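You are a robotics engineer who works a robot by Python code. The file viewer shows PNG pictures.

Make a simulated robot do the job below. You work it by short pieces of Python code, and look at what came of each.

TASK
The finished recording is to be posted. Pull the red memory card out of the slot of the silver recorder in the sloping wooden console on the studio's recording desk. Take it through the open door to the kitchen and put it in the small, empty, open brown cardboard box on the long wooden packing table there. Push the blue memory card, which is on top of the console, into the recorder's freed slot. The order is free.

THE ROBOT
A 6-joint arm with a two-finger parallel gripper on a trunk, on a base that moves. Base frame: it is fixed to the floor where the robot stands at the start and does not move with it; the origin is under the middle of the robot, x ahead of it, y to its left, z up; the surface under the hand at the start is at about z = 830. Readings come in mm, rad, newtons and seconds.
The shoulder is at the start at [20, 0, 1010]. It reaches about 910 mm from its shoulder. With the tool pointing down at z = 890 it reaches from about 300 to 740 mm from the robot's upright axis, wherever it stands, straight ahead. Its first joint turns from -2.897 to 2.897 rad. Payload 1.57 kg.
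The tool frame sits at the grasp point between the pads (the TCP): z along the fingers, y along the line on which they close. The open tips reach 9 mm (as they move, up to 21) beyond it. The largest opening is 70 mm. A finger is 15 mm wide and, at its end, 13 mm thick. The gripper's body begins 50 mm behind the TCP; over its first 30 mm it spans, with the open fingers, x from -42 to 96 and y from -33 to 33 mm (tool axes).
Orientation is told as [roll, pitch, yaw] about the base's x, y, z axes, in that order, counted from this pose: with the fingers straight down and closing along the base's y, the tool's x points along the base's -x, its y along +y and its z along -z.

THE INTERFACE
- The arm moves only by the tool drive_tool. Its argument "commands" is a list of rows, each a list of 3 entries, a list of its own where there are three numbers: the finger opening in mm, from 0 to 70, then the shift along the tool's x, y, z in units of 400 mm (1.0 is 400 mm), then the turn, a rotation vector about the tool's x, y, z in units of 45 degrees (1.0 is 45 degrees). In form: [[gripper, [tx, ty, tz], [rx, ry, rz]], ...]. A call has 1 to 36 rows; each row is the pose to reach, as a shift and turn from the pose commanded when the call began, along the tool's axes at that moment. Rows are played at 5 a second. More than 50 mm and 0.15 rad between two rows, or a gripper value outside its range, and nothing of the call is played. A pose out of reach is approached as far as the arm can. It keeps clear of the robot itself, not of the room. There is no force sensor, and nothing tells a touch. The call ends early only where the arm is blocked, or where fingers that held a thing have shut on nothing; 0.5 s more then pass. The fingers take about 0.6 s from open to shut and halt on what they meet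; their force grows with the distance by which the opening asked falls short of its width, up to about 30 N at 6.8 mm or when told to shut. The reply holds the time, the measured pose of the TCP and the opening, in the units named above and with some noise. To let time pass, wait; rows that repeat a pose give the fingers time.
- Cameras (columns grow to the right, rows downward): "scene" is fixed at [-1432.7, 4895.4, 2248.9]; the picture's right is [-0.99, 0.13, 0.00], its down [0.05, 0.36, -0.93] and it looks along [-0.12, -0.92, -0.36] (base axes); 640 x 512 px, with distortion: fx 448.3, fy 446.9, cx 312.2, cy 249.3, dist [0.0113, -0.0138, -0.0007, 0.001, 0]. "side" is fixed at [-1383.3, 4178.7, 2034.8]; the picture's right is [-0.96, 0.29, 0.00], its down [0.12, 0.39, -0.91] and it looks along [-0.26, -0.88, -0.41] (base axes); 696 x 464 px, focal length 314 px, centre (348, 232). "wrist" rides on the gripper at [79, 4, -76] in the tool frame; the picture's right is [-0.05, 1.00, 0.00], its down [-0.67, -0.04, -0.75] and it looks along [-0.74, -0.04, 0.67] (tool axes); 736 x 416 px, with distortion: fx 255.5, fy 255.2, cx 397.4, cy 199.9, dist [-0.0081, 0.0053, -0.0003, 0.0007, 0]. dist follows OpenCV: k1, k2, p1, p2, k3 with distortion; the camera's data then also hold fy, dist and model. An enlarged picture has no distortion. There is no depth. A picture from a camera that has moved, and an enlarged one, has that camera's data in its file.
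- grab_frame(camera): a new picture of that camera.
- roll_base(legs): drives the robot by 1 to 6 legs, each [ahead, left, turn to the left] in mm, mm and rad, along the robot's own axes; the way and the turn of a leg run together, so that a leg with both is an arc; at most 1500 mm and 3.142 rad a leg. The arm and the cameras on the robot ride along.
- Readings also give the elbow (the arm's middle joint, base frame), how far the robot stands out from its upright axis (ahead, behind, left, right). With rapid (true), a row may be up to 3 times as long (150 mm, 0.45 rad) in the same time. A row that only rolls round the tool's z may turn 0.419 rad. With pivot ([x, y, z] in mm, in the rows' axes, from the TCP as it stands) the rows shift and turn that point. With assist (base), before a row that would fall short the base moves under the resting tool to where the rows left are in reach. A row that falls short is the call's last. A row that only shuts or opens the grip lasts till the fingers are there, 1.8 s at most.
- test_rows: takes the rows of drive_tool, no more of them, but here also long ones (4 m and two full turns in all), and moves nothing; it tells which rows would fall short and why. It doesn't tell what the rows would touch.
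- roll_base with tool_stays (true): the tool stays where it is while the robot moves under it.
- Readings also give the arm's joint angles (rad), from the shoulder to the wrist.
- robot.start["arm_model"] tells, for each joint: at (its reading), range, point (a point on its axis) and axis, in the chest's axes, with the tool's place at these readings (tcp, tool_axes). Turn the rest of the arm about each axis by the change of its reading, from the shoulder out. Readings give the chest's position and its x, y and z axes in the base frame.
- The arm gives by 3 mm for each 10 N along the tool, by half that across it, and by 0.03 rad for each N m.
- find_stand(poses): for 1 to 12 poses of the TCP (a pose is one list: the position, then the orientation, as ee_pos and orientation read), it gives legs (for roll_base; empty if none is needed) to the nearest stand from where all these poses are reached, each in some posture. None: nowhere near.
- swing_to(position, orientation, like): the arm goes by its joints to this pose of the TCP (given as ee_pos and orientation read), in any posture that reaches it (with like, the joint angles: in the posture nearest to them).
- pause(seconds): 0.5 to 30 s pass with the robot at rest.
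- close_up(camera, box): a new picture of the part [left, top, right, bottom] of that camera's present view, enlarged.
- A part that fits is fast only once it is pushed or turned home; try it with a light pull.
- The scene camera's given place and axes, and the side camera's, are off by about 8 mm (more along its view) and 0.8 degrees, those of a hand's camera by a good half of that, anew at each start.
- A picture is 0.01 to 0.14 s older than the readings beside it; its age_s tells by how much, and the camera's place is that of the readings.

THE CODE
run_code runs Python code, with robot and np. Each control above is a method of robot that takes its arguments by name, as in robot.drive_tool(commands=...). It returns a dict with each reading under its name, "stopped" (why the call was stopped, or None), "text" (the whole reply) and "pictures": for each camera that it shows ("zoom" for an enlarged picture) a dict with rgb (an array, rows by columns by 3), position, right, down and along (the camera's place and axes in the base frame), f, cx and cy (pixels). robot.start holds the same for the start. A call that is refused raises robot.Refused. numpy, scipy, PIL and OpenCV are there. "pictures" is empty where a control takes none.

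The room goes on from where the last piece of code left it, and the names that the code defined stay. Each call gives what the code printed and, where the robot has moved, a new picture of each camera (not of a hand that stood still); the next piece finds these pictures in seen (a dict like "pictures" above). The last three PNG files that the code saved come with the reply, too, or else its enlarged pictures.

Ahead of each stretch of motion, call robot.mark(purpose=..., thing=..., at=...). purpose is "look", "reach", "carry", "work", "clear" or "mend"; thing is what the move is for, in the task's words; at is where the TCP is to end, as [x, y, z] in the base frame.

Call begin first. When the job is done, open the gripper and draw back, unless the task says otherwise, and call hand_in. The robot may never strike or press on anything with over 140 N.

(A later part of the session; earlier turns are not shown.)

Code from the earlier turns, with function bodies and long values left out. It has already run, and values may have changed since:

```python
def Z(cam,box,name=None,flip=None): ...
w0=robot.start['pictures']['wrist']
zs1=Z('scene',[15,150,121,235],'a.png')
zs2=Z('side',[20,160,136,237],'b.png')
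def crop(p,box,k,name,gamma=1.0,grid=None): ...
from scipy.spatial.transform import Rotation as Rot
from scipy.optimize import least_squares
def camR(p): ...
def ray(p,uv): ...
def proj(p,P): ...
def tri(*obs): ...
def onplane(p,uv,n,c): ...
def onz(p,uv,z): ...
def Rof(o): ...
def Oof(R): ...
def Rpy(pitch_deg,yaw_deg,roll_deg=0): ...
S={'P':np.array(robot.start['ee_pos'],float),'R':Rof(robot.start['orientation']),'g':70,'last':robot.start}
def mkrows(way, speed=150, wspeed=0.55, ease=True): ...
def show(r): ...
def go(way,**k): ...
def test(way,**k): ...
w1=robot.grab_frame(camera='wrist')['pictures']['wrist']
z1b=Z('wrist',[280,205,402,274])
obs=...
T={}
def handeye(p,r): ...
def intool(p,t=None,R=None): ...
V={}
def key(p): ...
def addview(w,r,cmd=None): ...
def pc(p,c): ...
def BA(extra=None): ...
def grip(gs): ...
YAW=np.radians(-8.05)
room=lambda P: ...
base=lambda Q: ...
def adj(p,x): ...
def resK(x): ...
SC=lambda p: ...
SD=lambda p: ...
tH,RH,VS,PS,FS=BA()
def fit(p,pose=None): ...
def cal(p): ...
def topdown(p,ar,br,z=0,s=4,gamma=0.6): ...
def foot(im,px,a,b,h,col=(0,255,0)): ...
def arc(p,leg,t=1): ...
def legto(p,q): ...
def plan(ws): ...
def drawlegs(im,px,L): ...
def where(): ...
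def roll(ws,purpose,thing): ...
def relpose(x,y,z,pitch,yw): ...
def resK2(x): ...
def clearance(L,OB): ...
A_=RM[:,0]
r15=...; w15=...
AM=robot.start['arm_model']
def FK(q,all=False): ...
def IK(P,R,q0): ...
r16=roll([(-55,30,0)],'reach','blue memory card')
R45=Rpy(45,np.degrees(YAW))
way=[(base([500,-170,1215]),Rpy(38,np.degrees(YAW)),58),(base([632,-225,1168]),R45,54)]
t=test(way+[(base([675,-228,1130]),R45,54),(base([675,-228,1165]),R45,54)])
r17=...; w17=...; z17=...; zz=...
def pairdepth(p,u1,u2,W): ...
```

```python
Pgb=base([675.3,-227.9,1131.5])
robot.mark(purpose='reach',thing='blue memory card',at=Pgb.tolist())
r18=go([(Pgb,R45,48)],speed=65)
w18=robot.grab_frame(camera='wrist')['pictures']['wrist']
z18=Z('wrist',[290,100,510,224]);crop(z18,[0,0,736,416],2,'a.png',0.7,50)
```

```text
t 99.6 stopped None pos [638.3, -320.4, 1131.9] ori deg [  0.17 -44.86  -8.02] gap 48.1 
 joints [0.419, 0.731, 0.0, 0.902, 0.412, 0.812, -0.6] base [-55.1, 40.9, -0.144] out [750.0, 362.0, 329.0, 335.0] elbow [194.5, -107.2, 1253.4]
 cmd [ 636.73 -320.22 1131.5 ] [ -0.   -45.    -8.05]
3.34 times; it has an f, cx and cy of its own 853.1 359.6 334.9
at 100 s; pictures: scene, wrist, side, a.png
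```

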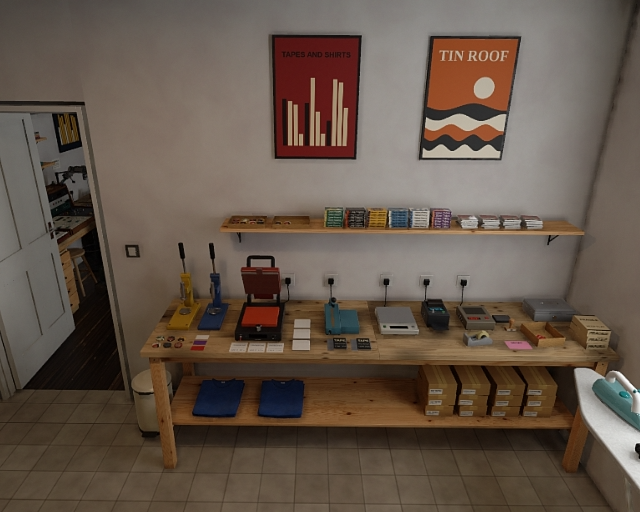

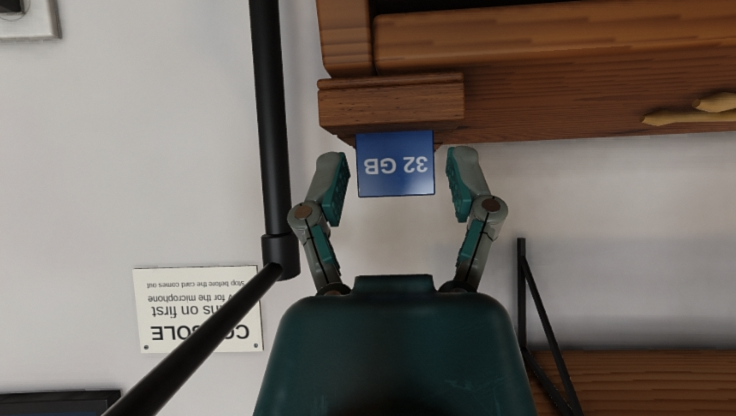

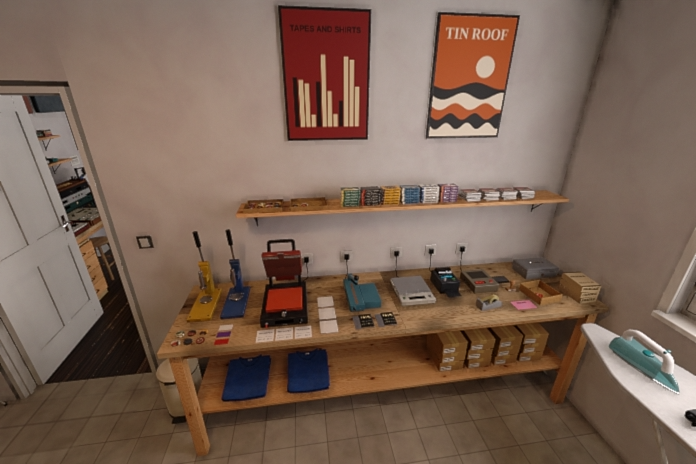

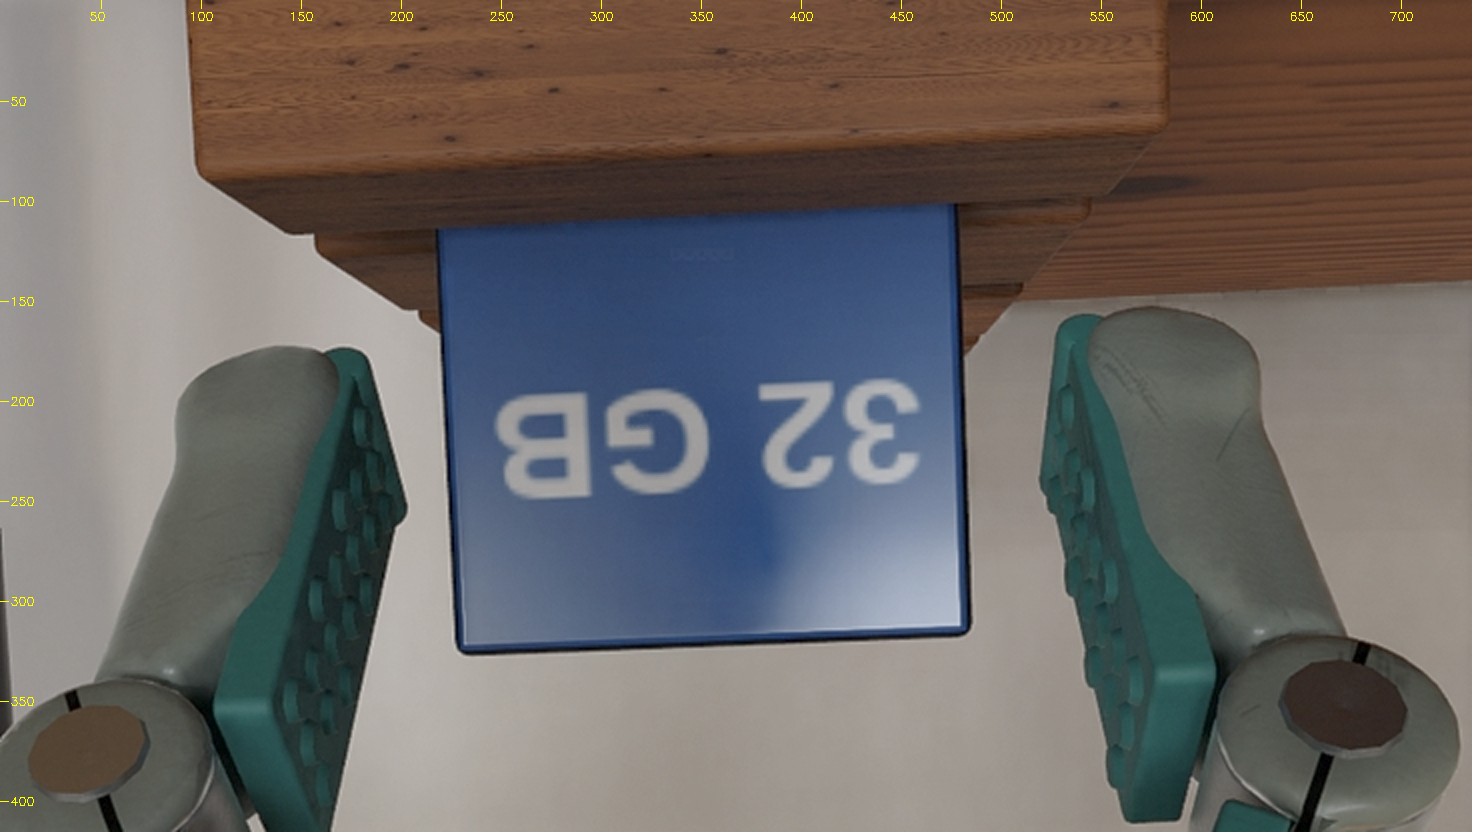

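```python
loc=lambda p:fit(p,(np.zeros(3),R45))
def pairdepth(p,u1,u2,W):
    a0=room(p['position'])[0]+110
    f=lambda a:np.linalg.norm(onplane(p,u1,A_,a[0])-onplane(p,u2,A_,a[0]))-W
    a=least_squares(f,[a0]).x[0];return room(onplane(p,u1,A_,a)),room(onplane(p,u2,A_,a))
t1=pairdepth(loc(z18),(229.5,325),(482.5,315),34.85);t2=pairdepth(loc(z18),(219,114),(476.5,101),34.85);print(t1,t2)
if abs(t1[0][0])<3 and abs(t1[0][1]+t1[1][1])<3:
    r19=grip([42,38,26])
    z19=Z('wrist',[290,100,510,224]);crop(z19,[0,0,736,416],2,'a.png',0.7,50)
```

```text
(array([  3.53, -18.02,   3.86]), array([ 3.53, 16.83,  3.82])) (array([  3.32, -17.96, -24.88]), array([  3.32,  16.89, -24.95]))
at 100 s; pictures: none, as the robot has not moved
```

```python
r19=grip([42,38,26])
z19=Z('wrist',[290,100,510,224]);crop(z19,[0,0,736,416],2,'a.png',0.7,50)
```

```text
t 101.0 stopped None pos [636.3, -319.5, 1132.7] ori deg [  0.29 -45.15  -8.14] gap 36.0 
 joints [0.419, 0.731, 0.0, 0.904, 0.419, 0.808, -0.604] base [-55.1, 40.9, -0.144] out [752.0, 362.0, 329.0, 335.0] elbow [194.5, -107.2, 1253.4]
3.34 times; it has an f, cx and cy of its own 853.1 359.6 334.9
at 101 s; pictures: scene, wrist, side, a.png
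```

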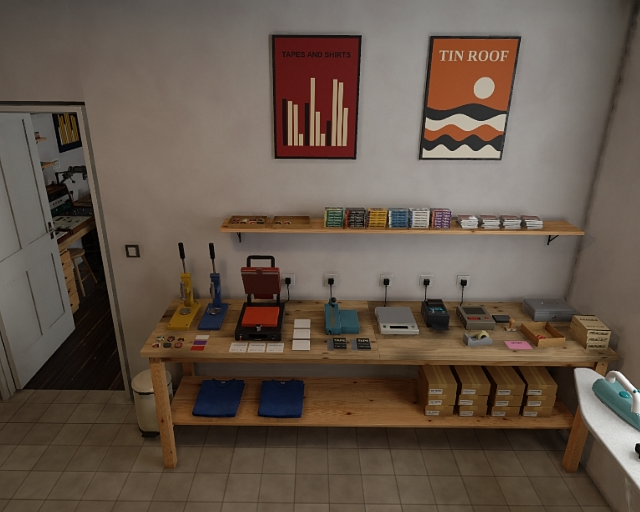

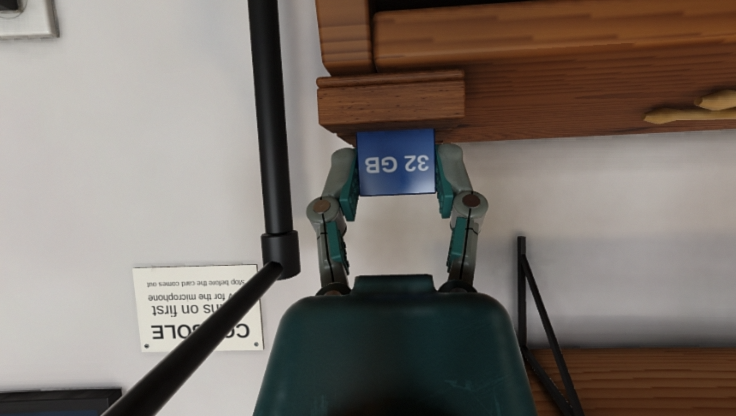

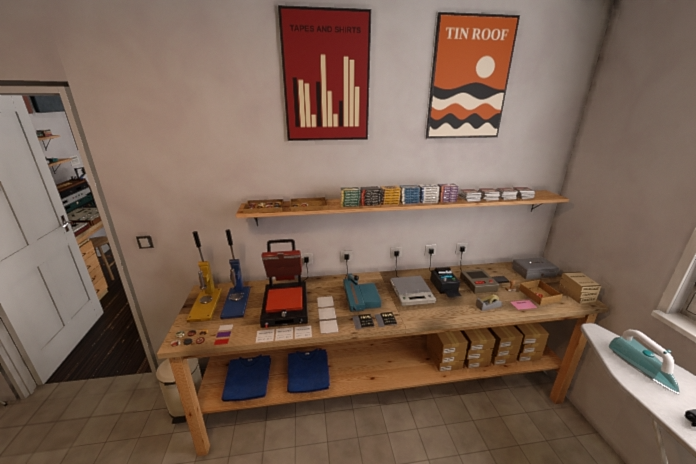

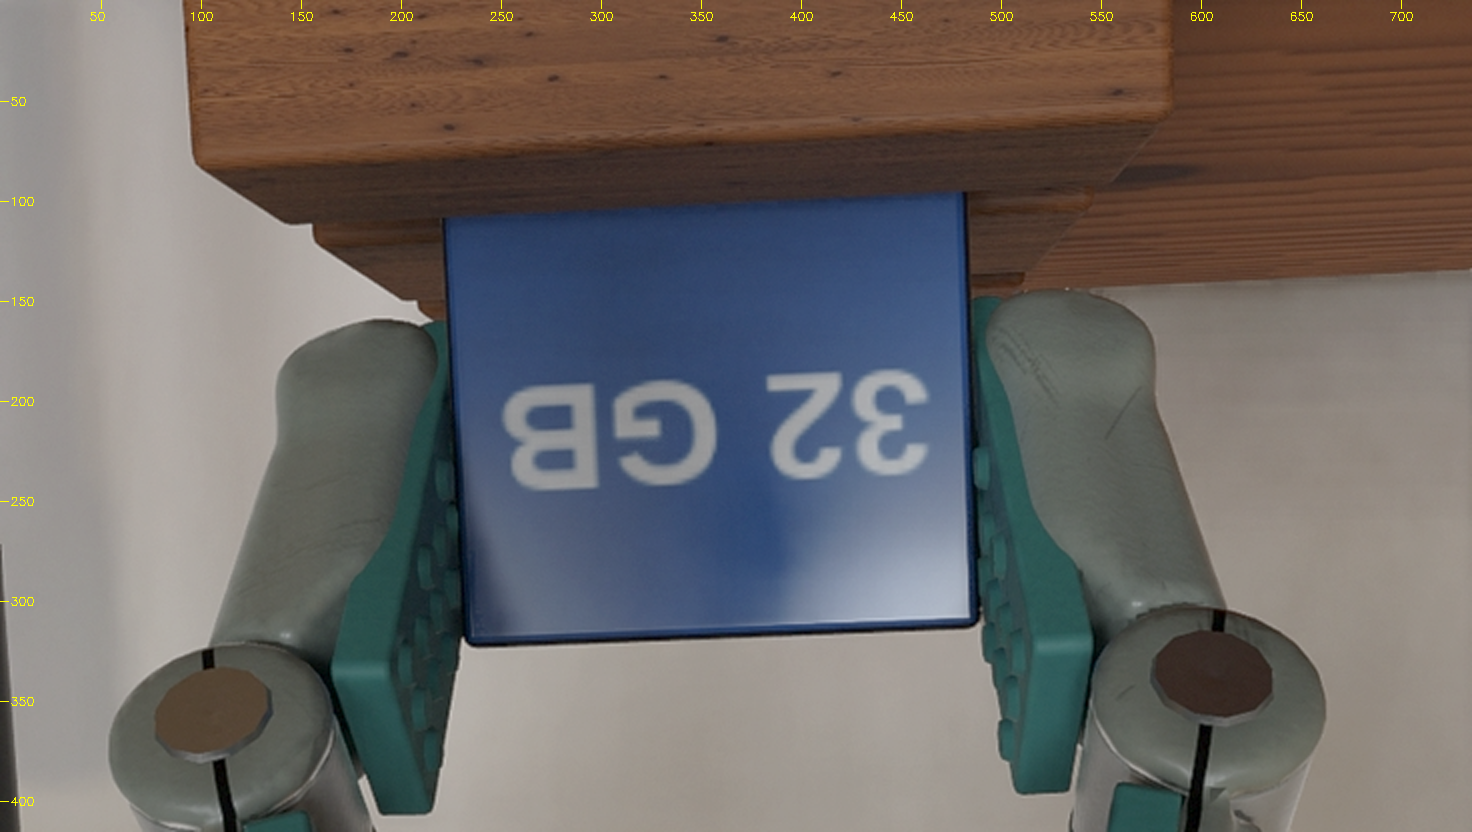

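```python
g=S['g']
robot.mark(purpose='carry',thing='blue memory card',at=base([611,-162.7,995]).tolist())
r=go([(base([675.3,-227.9,1158]),R45,g)],speed=50)
if not r['stopped'] and r['finger_gap']>33:
    way=[(base(q),R45,g) for q in ((650,-223,1165),(600,-205,1155),(570,-185,1115),(560,-168,1050),(566,-163,1012),(583,-162.7,997),(611,-162.7,995))]
    r20=go(way,speed=110)
    w20=robot.grab_frame(camera='wrist')['pictures']['wrist']
    z20=Z('wrist',[331,40,453,109]);crop(z20,[0,0,736,416],2,'a.png',0.45,50)
    z20b=Z('wrist',[250,40,540,204]);crop(z20b,[0,0,736,416],2,'b.png',0.6,50)
    z20c=Z('wrist',[335,135,457,204]);crop(z20c,[0,0,736,416],2,'c.png',0.7,50)
```

```text
t 102.3 stopped None pos [635.8, -320.6, 1158.3] ori deg [  0.29 -45.15  -8.14] gap 36.0 
 joints [0.421, 0.737, 0.0, 0.819, 0.391, 0.881, -0.564] base [-55.1, 40.9, -0.144] out [751.0, 362.0, 329.0, 335.0] elbow [195.3, -110.5, 1254.1]
 cmd [ 636.73 -320.22 1158.  ] [ -0.   -45.    -8.05]
t 105.9 stopped None pos [580.0, -246.5, 995.9] ori deg [  0.11 -44.75  -8.08] gap 36.0 
 joints [0.36, 0.559, 0.0, 1.59, 0.82, 0.351, -1.052] base [-55.1, 40.9, -0.144] out [686.0, 362.0, 329.0, 335.0] elbow [165.8, -74.6, 1296.9]
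 cmd [ 582.2  -246.66  995.  ] [ -0.   -45.    -8.05]
5.99 times; it has an f, cx and cy of its own 1531.4 401.1 961.7
2.53 times; it has an f, cx and cy of its own 645.4 374.5 405.5
6.02 times; it has an f, cx and cy of its own 1537.1 376.5 391.1
at 106 s; pictures: scene, wrist, side, a.png, b.png, c.png
```

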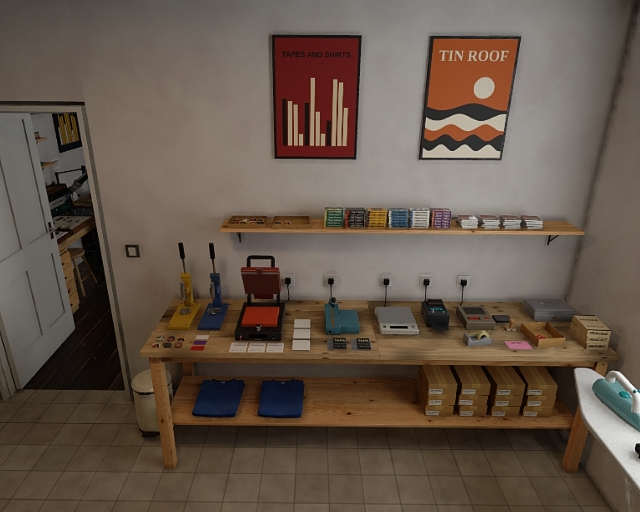

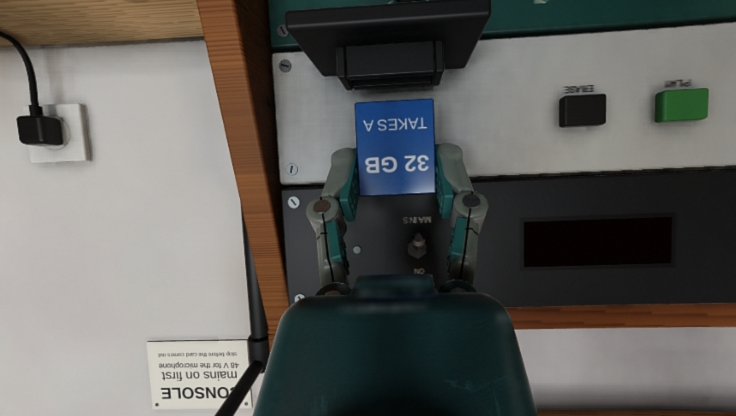

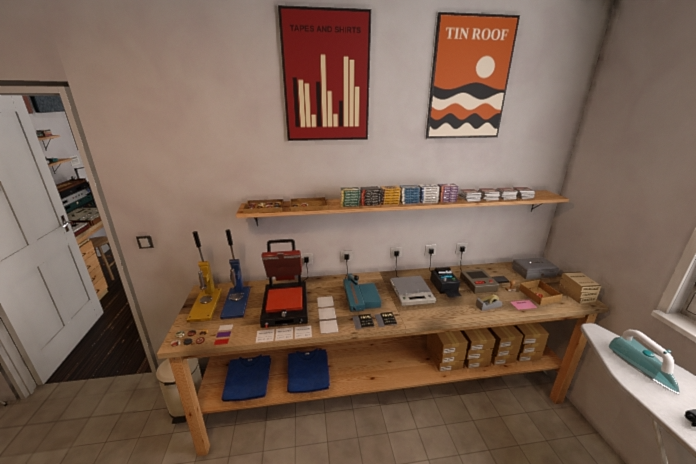

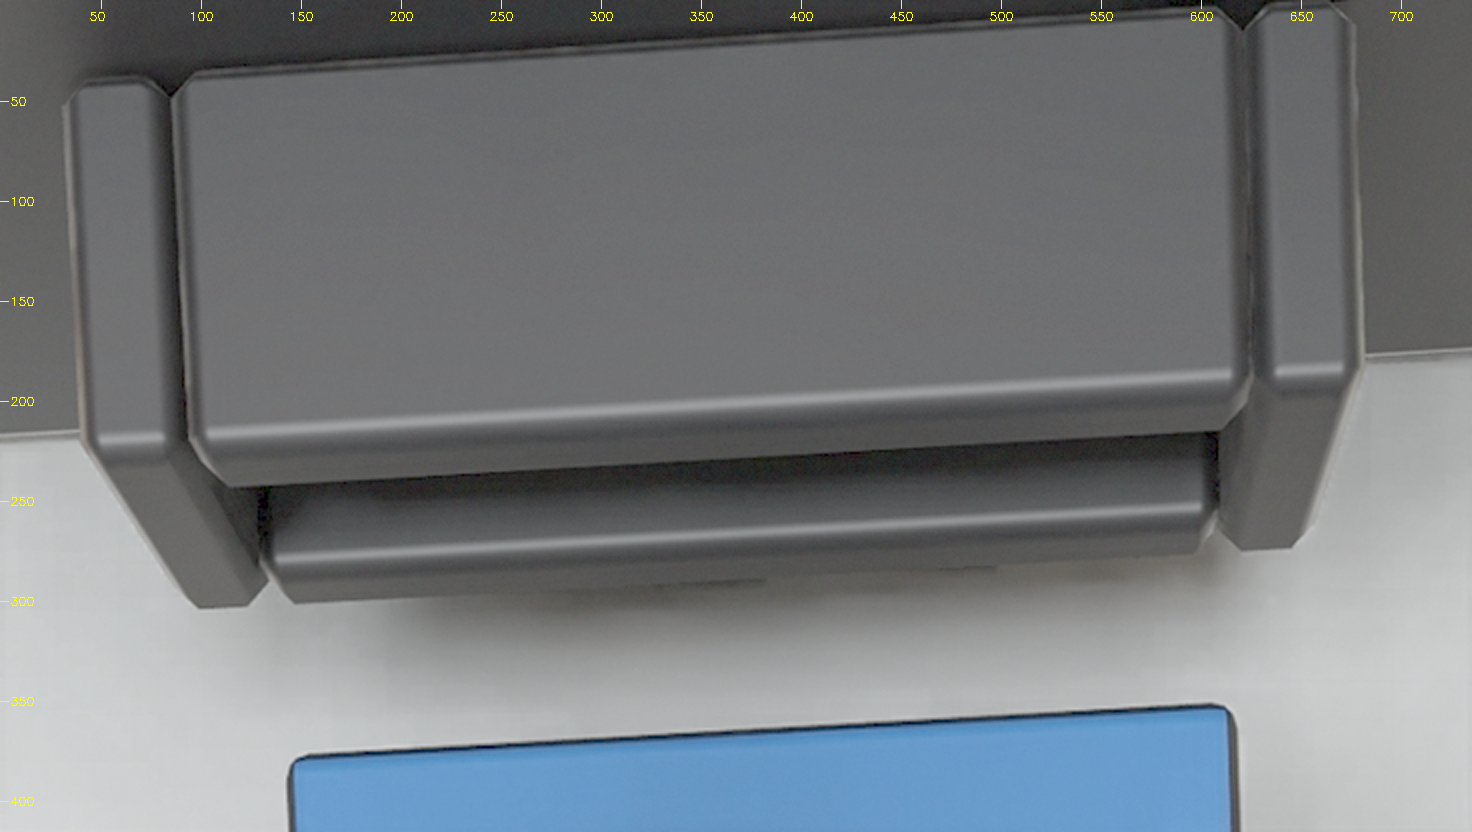

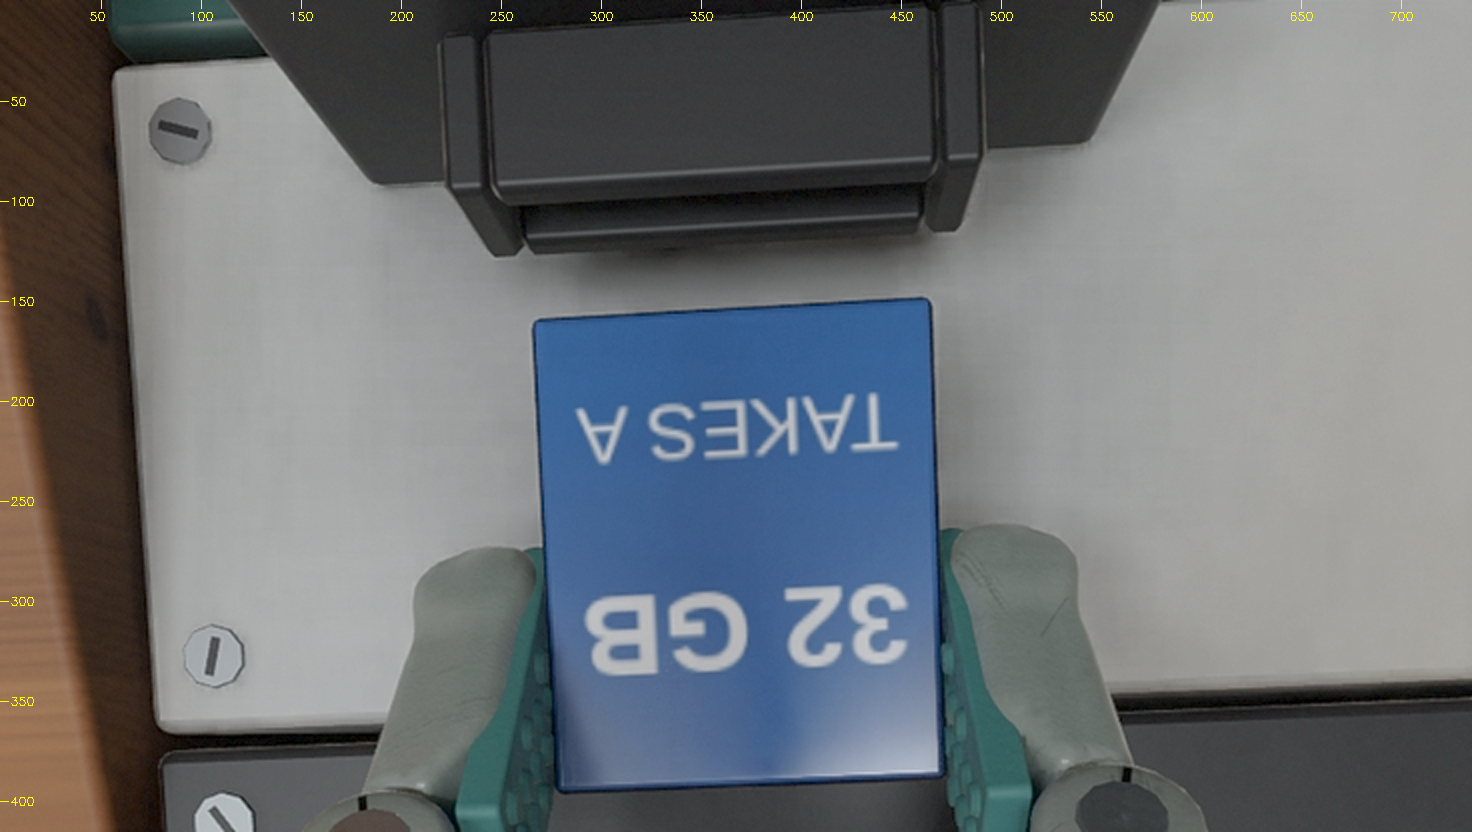

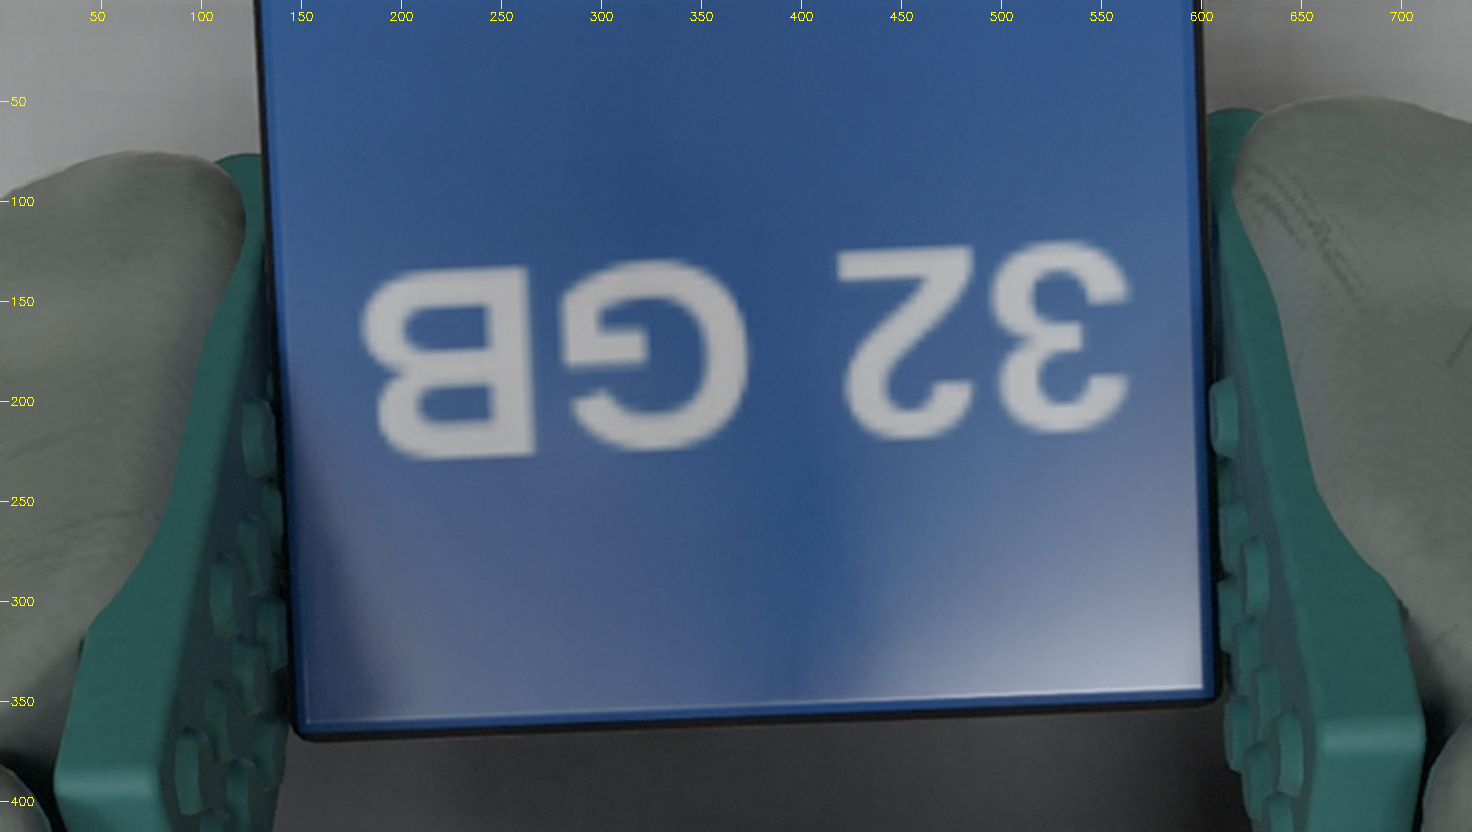

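```python
V.pop(key(w17));addview(w20,r20)
for k,o in {'scr_sl':(z20b,(88.7,64.5)),'scr_su':(z20b,(106,327.7)),'sock_j_m':(z20,(85,48)),'sock_j_p':(z20,(620.5,15.5))}.items(): obs[k].append(o)
T.update(PS)
tH,RH,VS,PS,FS=BA()
for k in ('sock_j_m','sock_j_p','c_mo','c_po','c_pp','c_mp'): print(k,room(PS[k]))
print('tcp',room(VS[key(w20)][0]),np.degrees(Oof(VS[key(w20)][1])))
for W in (34.8,35.0):
    print(pairdepth(fit(z20),(146.3,379),(613.3,353),W),pairdepth(fit(z20c),(149.5,365.5),(607,348),W))
for uv in ((113,243.5),(610,214.5),(133,282),(607,254),(147,301.5),(597,276),(99,304),(646,273.5)): print(uv,room(onz(fit(z20),uv,946.7)))
print([room(onplane(fit(z20),uv,A_,room(PS['sock_j_m'])[0])) for uv in ((94,218),(625,186))])
zz=Z('side',[20,160,136,237]);crop(zz,[330,130,510,260],6,'a.png',0.55,20)
zz=Z('scene',[15,150,121,235]);crop(zz,[240,210,420,350],6,'b.png',0.5,20)
```

```text
view [array([ 580.98, -246.41,  995.86]), array([ 580. , -246.5,  995.9])] [  0.11 -44.76  -8.02] [  0.11 -44.75  -8.08]
cost 16.452025216238756 110 handeye [ 2.71  0.54 -3.33] [-0.7  -0.03  0.12]
 view (np.float64(299.3), np.float64(-126.9), np.float64(1367.3)) [ 0.13 -0.25  0.14] [-0.04 -0.04  0.01]
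 view (np.float64(362.7), np.float64(-182.7), np.float64(1098.9)) [-0.08 -0.51 -0.05] [ 0.01 -0.02 -0.  ]
 view (np.float64(431.7), np.float64(-195.9), np.float64(1012.1)) [0.05 0.26 0.07] [ 0.04  0.02 -0.01]
 view (np.float64(461.4), np.float64(-205.0), np.float64(980.7)) [-0.01  0.25 -0.15] [-0.02  0.02 -0.05]
 view (np.float64(397.5), np.float64(-195.0), np.float64(1097.7)) [ 0.25 -0.38  0.25] [ 0.   -0.02 -0.02]
 view (np.float64(473.0), np.float64(-227.1), np.float64(994.2)) [-0.34  0.64 -0.25] [-0.07 -0.02  0.04]
sock_j_m [ 609.4  -182.39  934.09]
sock_j_p [ 609.59 -143.6   934.02]
c_mo [ 599.16 -162.52  951.96]
c_po [ 599.01 -120.65  952.04]
c_pp [ 633.95 -120.63  952.24]
c_mp [ 633.91 -162.43  952.16]
tcp [ 608.85 -162.16  995.63] [  0.02 -44.78  -7.95]
(array([ 611.28, -179.47,  957.24]), array([ 611.28, -144.67,  957.17])) (array([ 611.57, -179.46,  999.01]), array([ 611.57, -144.66,  999.04]))
(array([ 611.95, -179.6 ,  957.03]), array([ 611.95, -144.6 ,  956.95])) (array([ 612.24, -179.58,  999.04]), array([ 612.24, -144.58,  999.06]))
(113, 243.5) [ 612.66 -181.74  946.7 ]
(610, 214.5) [ 612.53 -144.46  946.7 ]
(133, 282) [ 620.29 -181.85  946.7 ]
(607, 254) [ 619.98 -143.95  946.7 ]
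(147, 301.5) [ 624.6  -181.59  946.7 ]
(597, 276) [ 624.47 -144.34  946.7 ]
(99, 304) [ 624.56 -185.61  946.7 ]
(646, 273.5) [ 624.52 -140.33  946.7 ]
[array([ 609.4 , -182.38,  946.13]), array([ 609.4 , -143.67,  946.03])]
6.00 times; it has an f, cx and cy of its own 1885.8 1968.0 433.0
6.01 times; it has an f, cx and cy of its own 2693.5 1786.3 597.1
at 106 s; pictures: a.png, b.png
```

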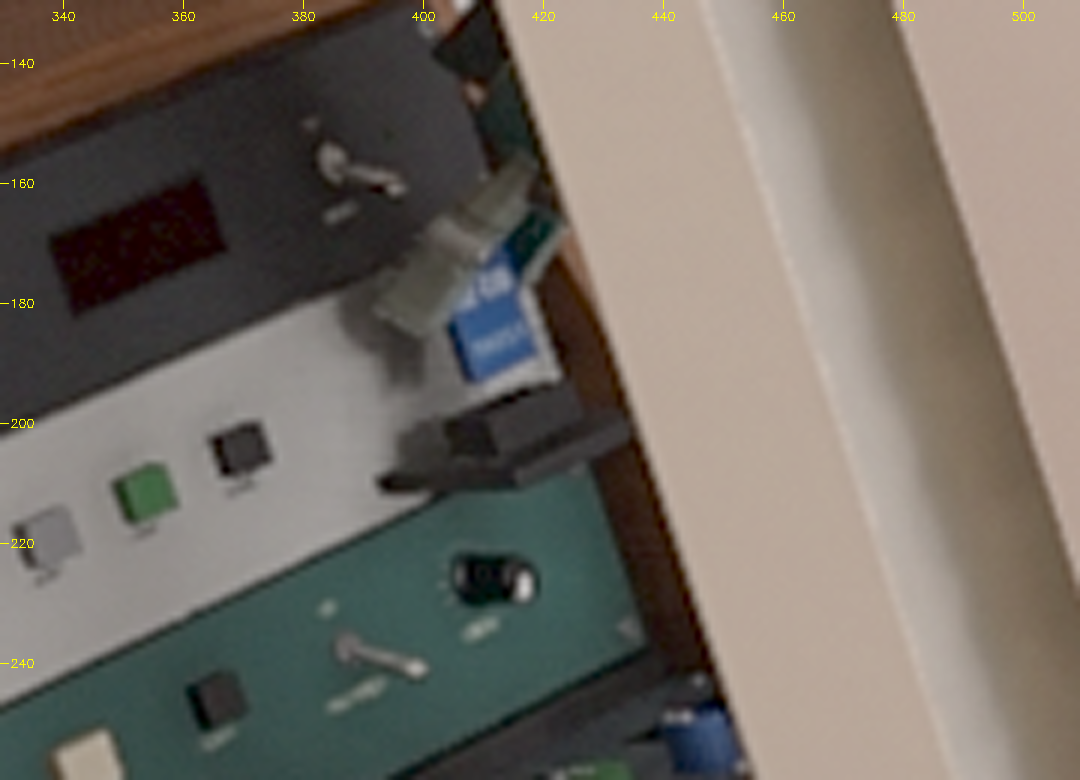

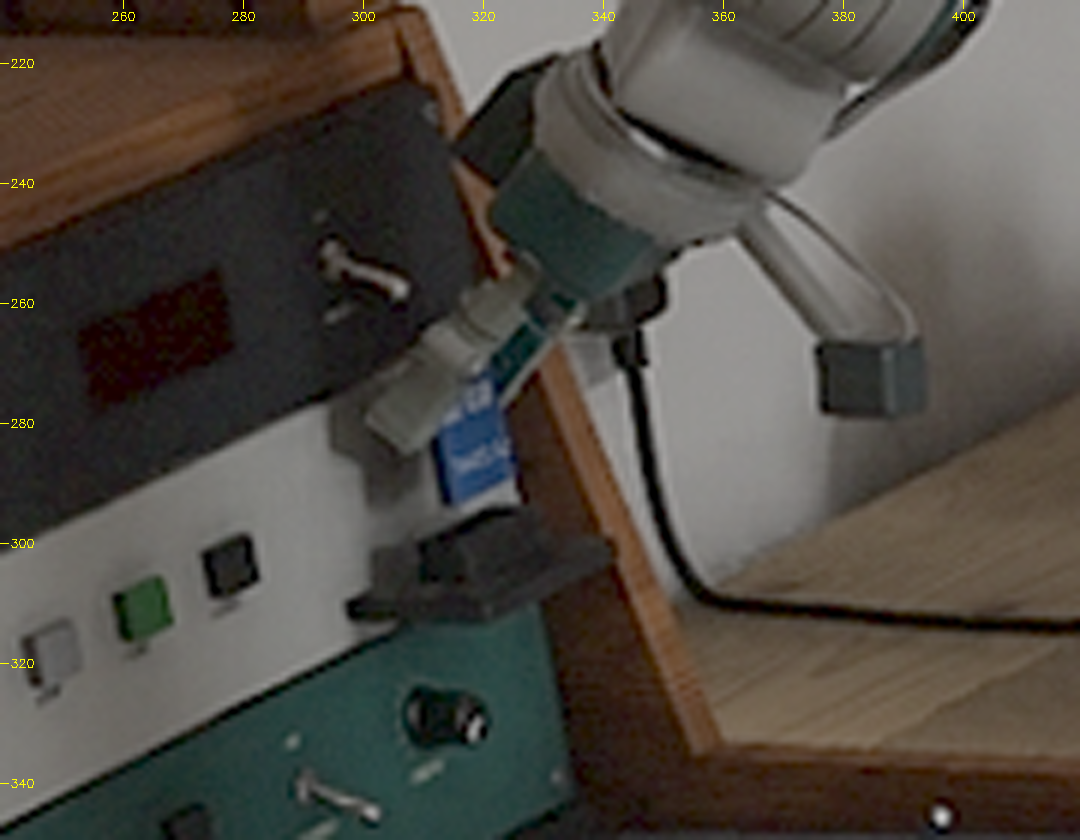

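```python
Q=room(S['P'])
robot.mark(purpose='carry',thing='blue memory card',at=base(Q+[2.2,-0.8,-24]).tolist())
r21=go([(base(Q+[2.2,-0.8,-7.5]),R45,g)],speed=14)
w21=robot.grab_frame(camera='wrist')['pictures']['wrist']
z21=Z('wrist',[331,50,453,119]);crop(z21,[0,0,736,416],2,'a.png',0.45,50)
z21b=Z('wrist',[250,40,540,204]);crop(z21b,[0,0,736,416],2,'b.png',0.6,50)
```

```text
t 107.0 stopped None pos [582.7, -247.3, 989.4] ori deg [  0.   -44.75  -7.96] gap 36.0 
 joints [0.358, 0.574, 0.0, 1.585, 0.843, 0.342, -1.075] base [-55.1, 40.9, -0.144] out [689.0, 362.0, 329.0, 335.0] elbow [168.9, -75.4, 1294.0]
 cmd [ 584.26 -247.76  987.5 ] [ -0.   -45.    -8.05]
5.99 times; it has an f, cx and cy of its own 1531.4 401.1 901.4
2.53 times; it has an f, cx and cy of its own 645.4 374.5 405.5
at 107 s; pictures: scene, wrist, side, a.png, b.png
```

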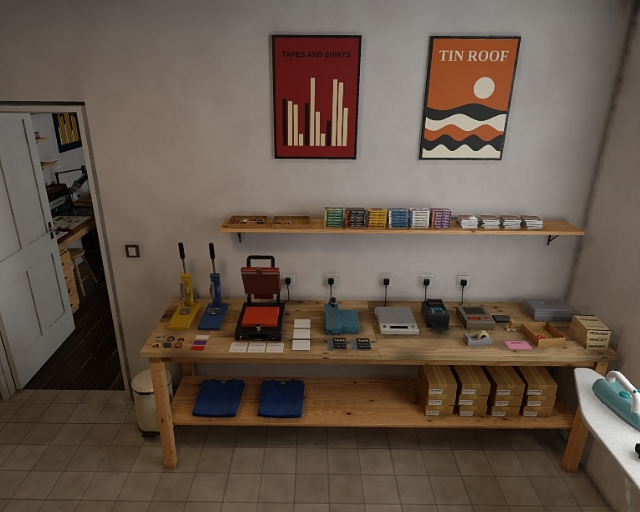

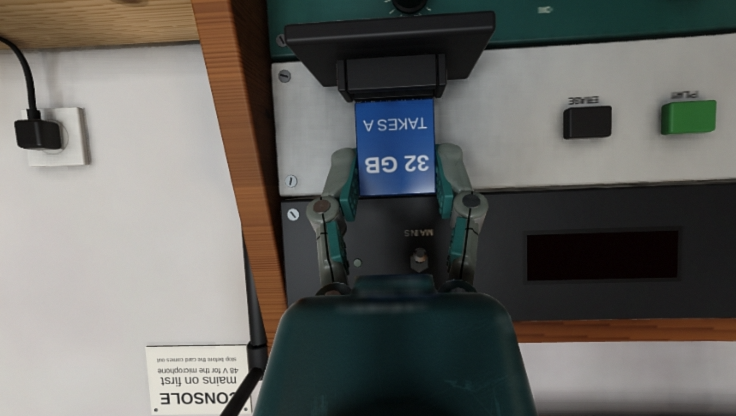

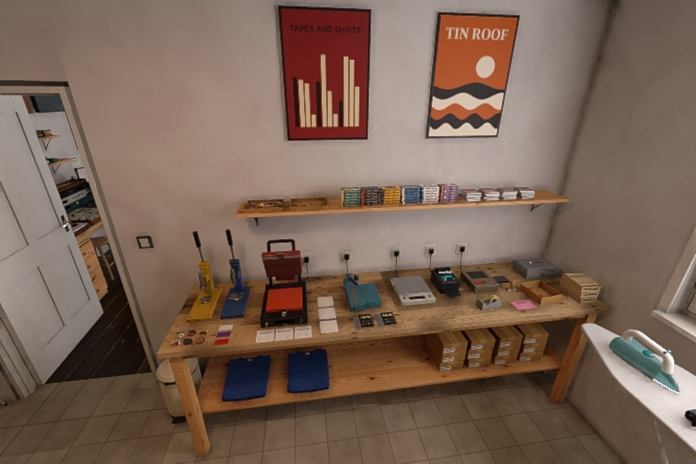

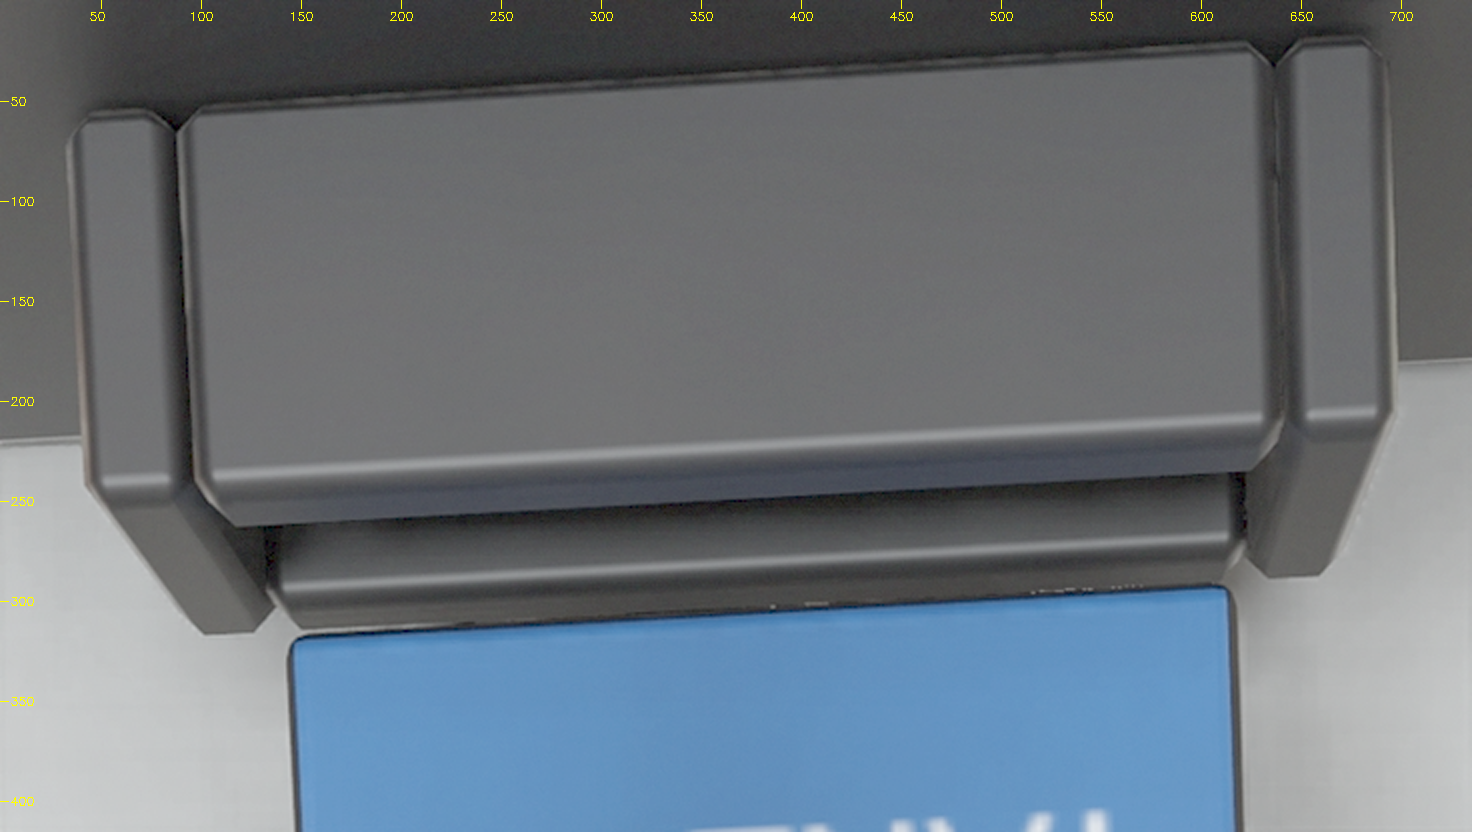

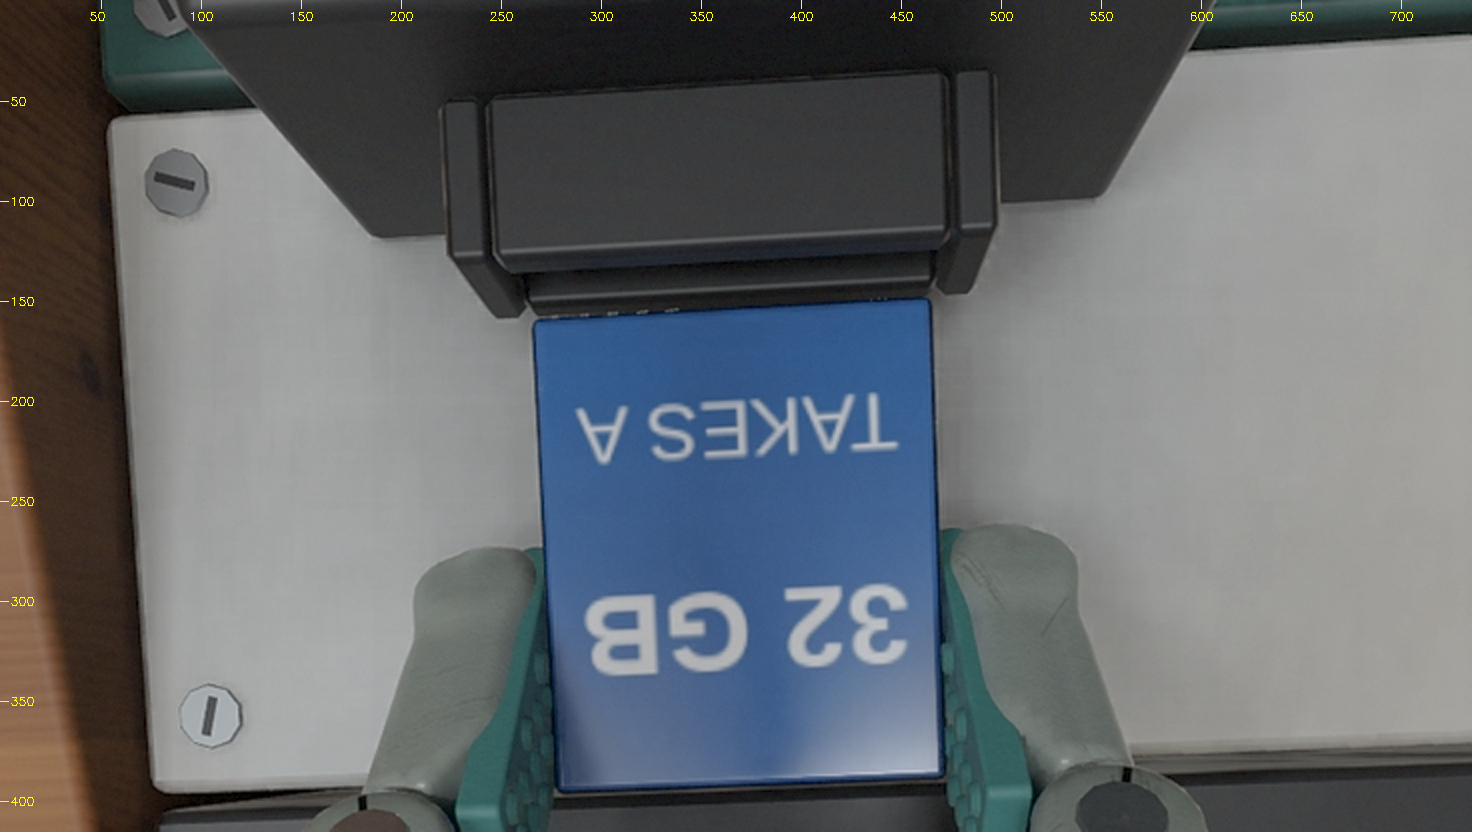

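```python
def locate(w,r,ob):
    addview(w,r);P0,R0_=V.pop(key(w))
    def f(x):
        pose=(P0+x[:3],Rot.from_rotvec(x[3:]/100).as_matrix()@R0_)
        return np.concatenate([x[:3]/1.0,x[3:]/0.2]+[proj(fit(p,pose),PS[k])-uv for k,(p,uv) in ob.items()])
    s=least_squares(f,np.zeros(6));VS[key(w)]=(P0+s.x[:3],Rot.from_rotvec(s.x[3:]/100).as_matrix()@R0_)
    print('cost',s.cost,'tcp',room(VS[key(w)][0]),np.degrees(Oof(VS[key(w)][1])),'cmd',room(S['P']))
locate(w21,r21,{'scr_sl':(z21b,(87,90.3)),'scr_su':(z21b,(104.5,357.7)),'sock_j_m':(z21,(87.5,66.3)),'sock_j_p':(z21,(637,33.5))})
print(pairdepth(fit(z21),(146.3,318.7),(613.3,292.7),34.9))
```

```text
view [array([ 583.45, -246.74,  989.24]), array([ 582.7, -247.3,  989.4])] [ -0.   -44.85  -8.01] [  0.   -44.75  -7.96]
cost 1.3084876521464763 tcp [ 611.88 -162.68  988.64] [ -0.06 -44.86  -7.94] cmd [ 613.2 -163.5  987.5]
(array([ 614.68, -180.1 ,  950.16]), array([ 614.68, -145.2 ,  950.05]))
at 107 s; pictures: none, as the robot has not moved
```

```python
Q=room(S['P']);Qs=Q+[0,-0.2,-19.5]
robot.mark(purpose='work',thing='blue memory card',at=base(Qs).tolist())
r22=go([(base(Q+[-0.2,-0.2,-12]),R45,g),(base(Qs),R45,g)],speed=14)
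w22=robot.grab_frame(camera='wrist')['pictures']['wrist']
z22=Z('wrist',[335,85,457,154]);crop(z22,[0,0,736,416],2,'a.png',0.45,50)
z22b=Z('wrist',[250,60,540,224]);crop(z22b,[0,0,736,416],2,'b.png',0.6,50)
z22c=Z('wrist',[335,135,457,204]);crop(z22c,[0,0,736,416],2,'c.png',0.7,50)
```

```text
t 109.0 stopped None pos [584.7, -249.2, 971.9] ori deg [  0.11 -45.03  -8.08] gap 36.0 
 joints [0.36, 0.599, 0.0, 1.597, 0.939, 0.319, -1.178] base [-55.0, 40.9, -0.144] out [689.0, 362.0, 329.0, 335.0] elbow [174.4, -80.9, 1287.8]
 cmd [ 584.23 -247.96  968.  ] [ -0.   -45.    -8.05]
6.01 times; it has an f, cx and cy of its own 1535.2 376.7 692.1
2.53 times; it has an f, cx and cy of its own 645.4 374.5 354.7
6.02 times; it has an f, cx and cy of its own 1537.1 376.5 391.1
at 109 s; pictures: scene, wrist, side, a.png, b.png, c.png
```

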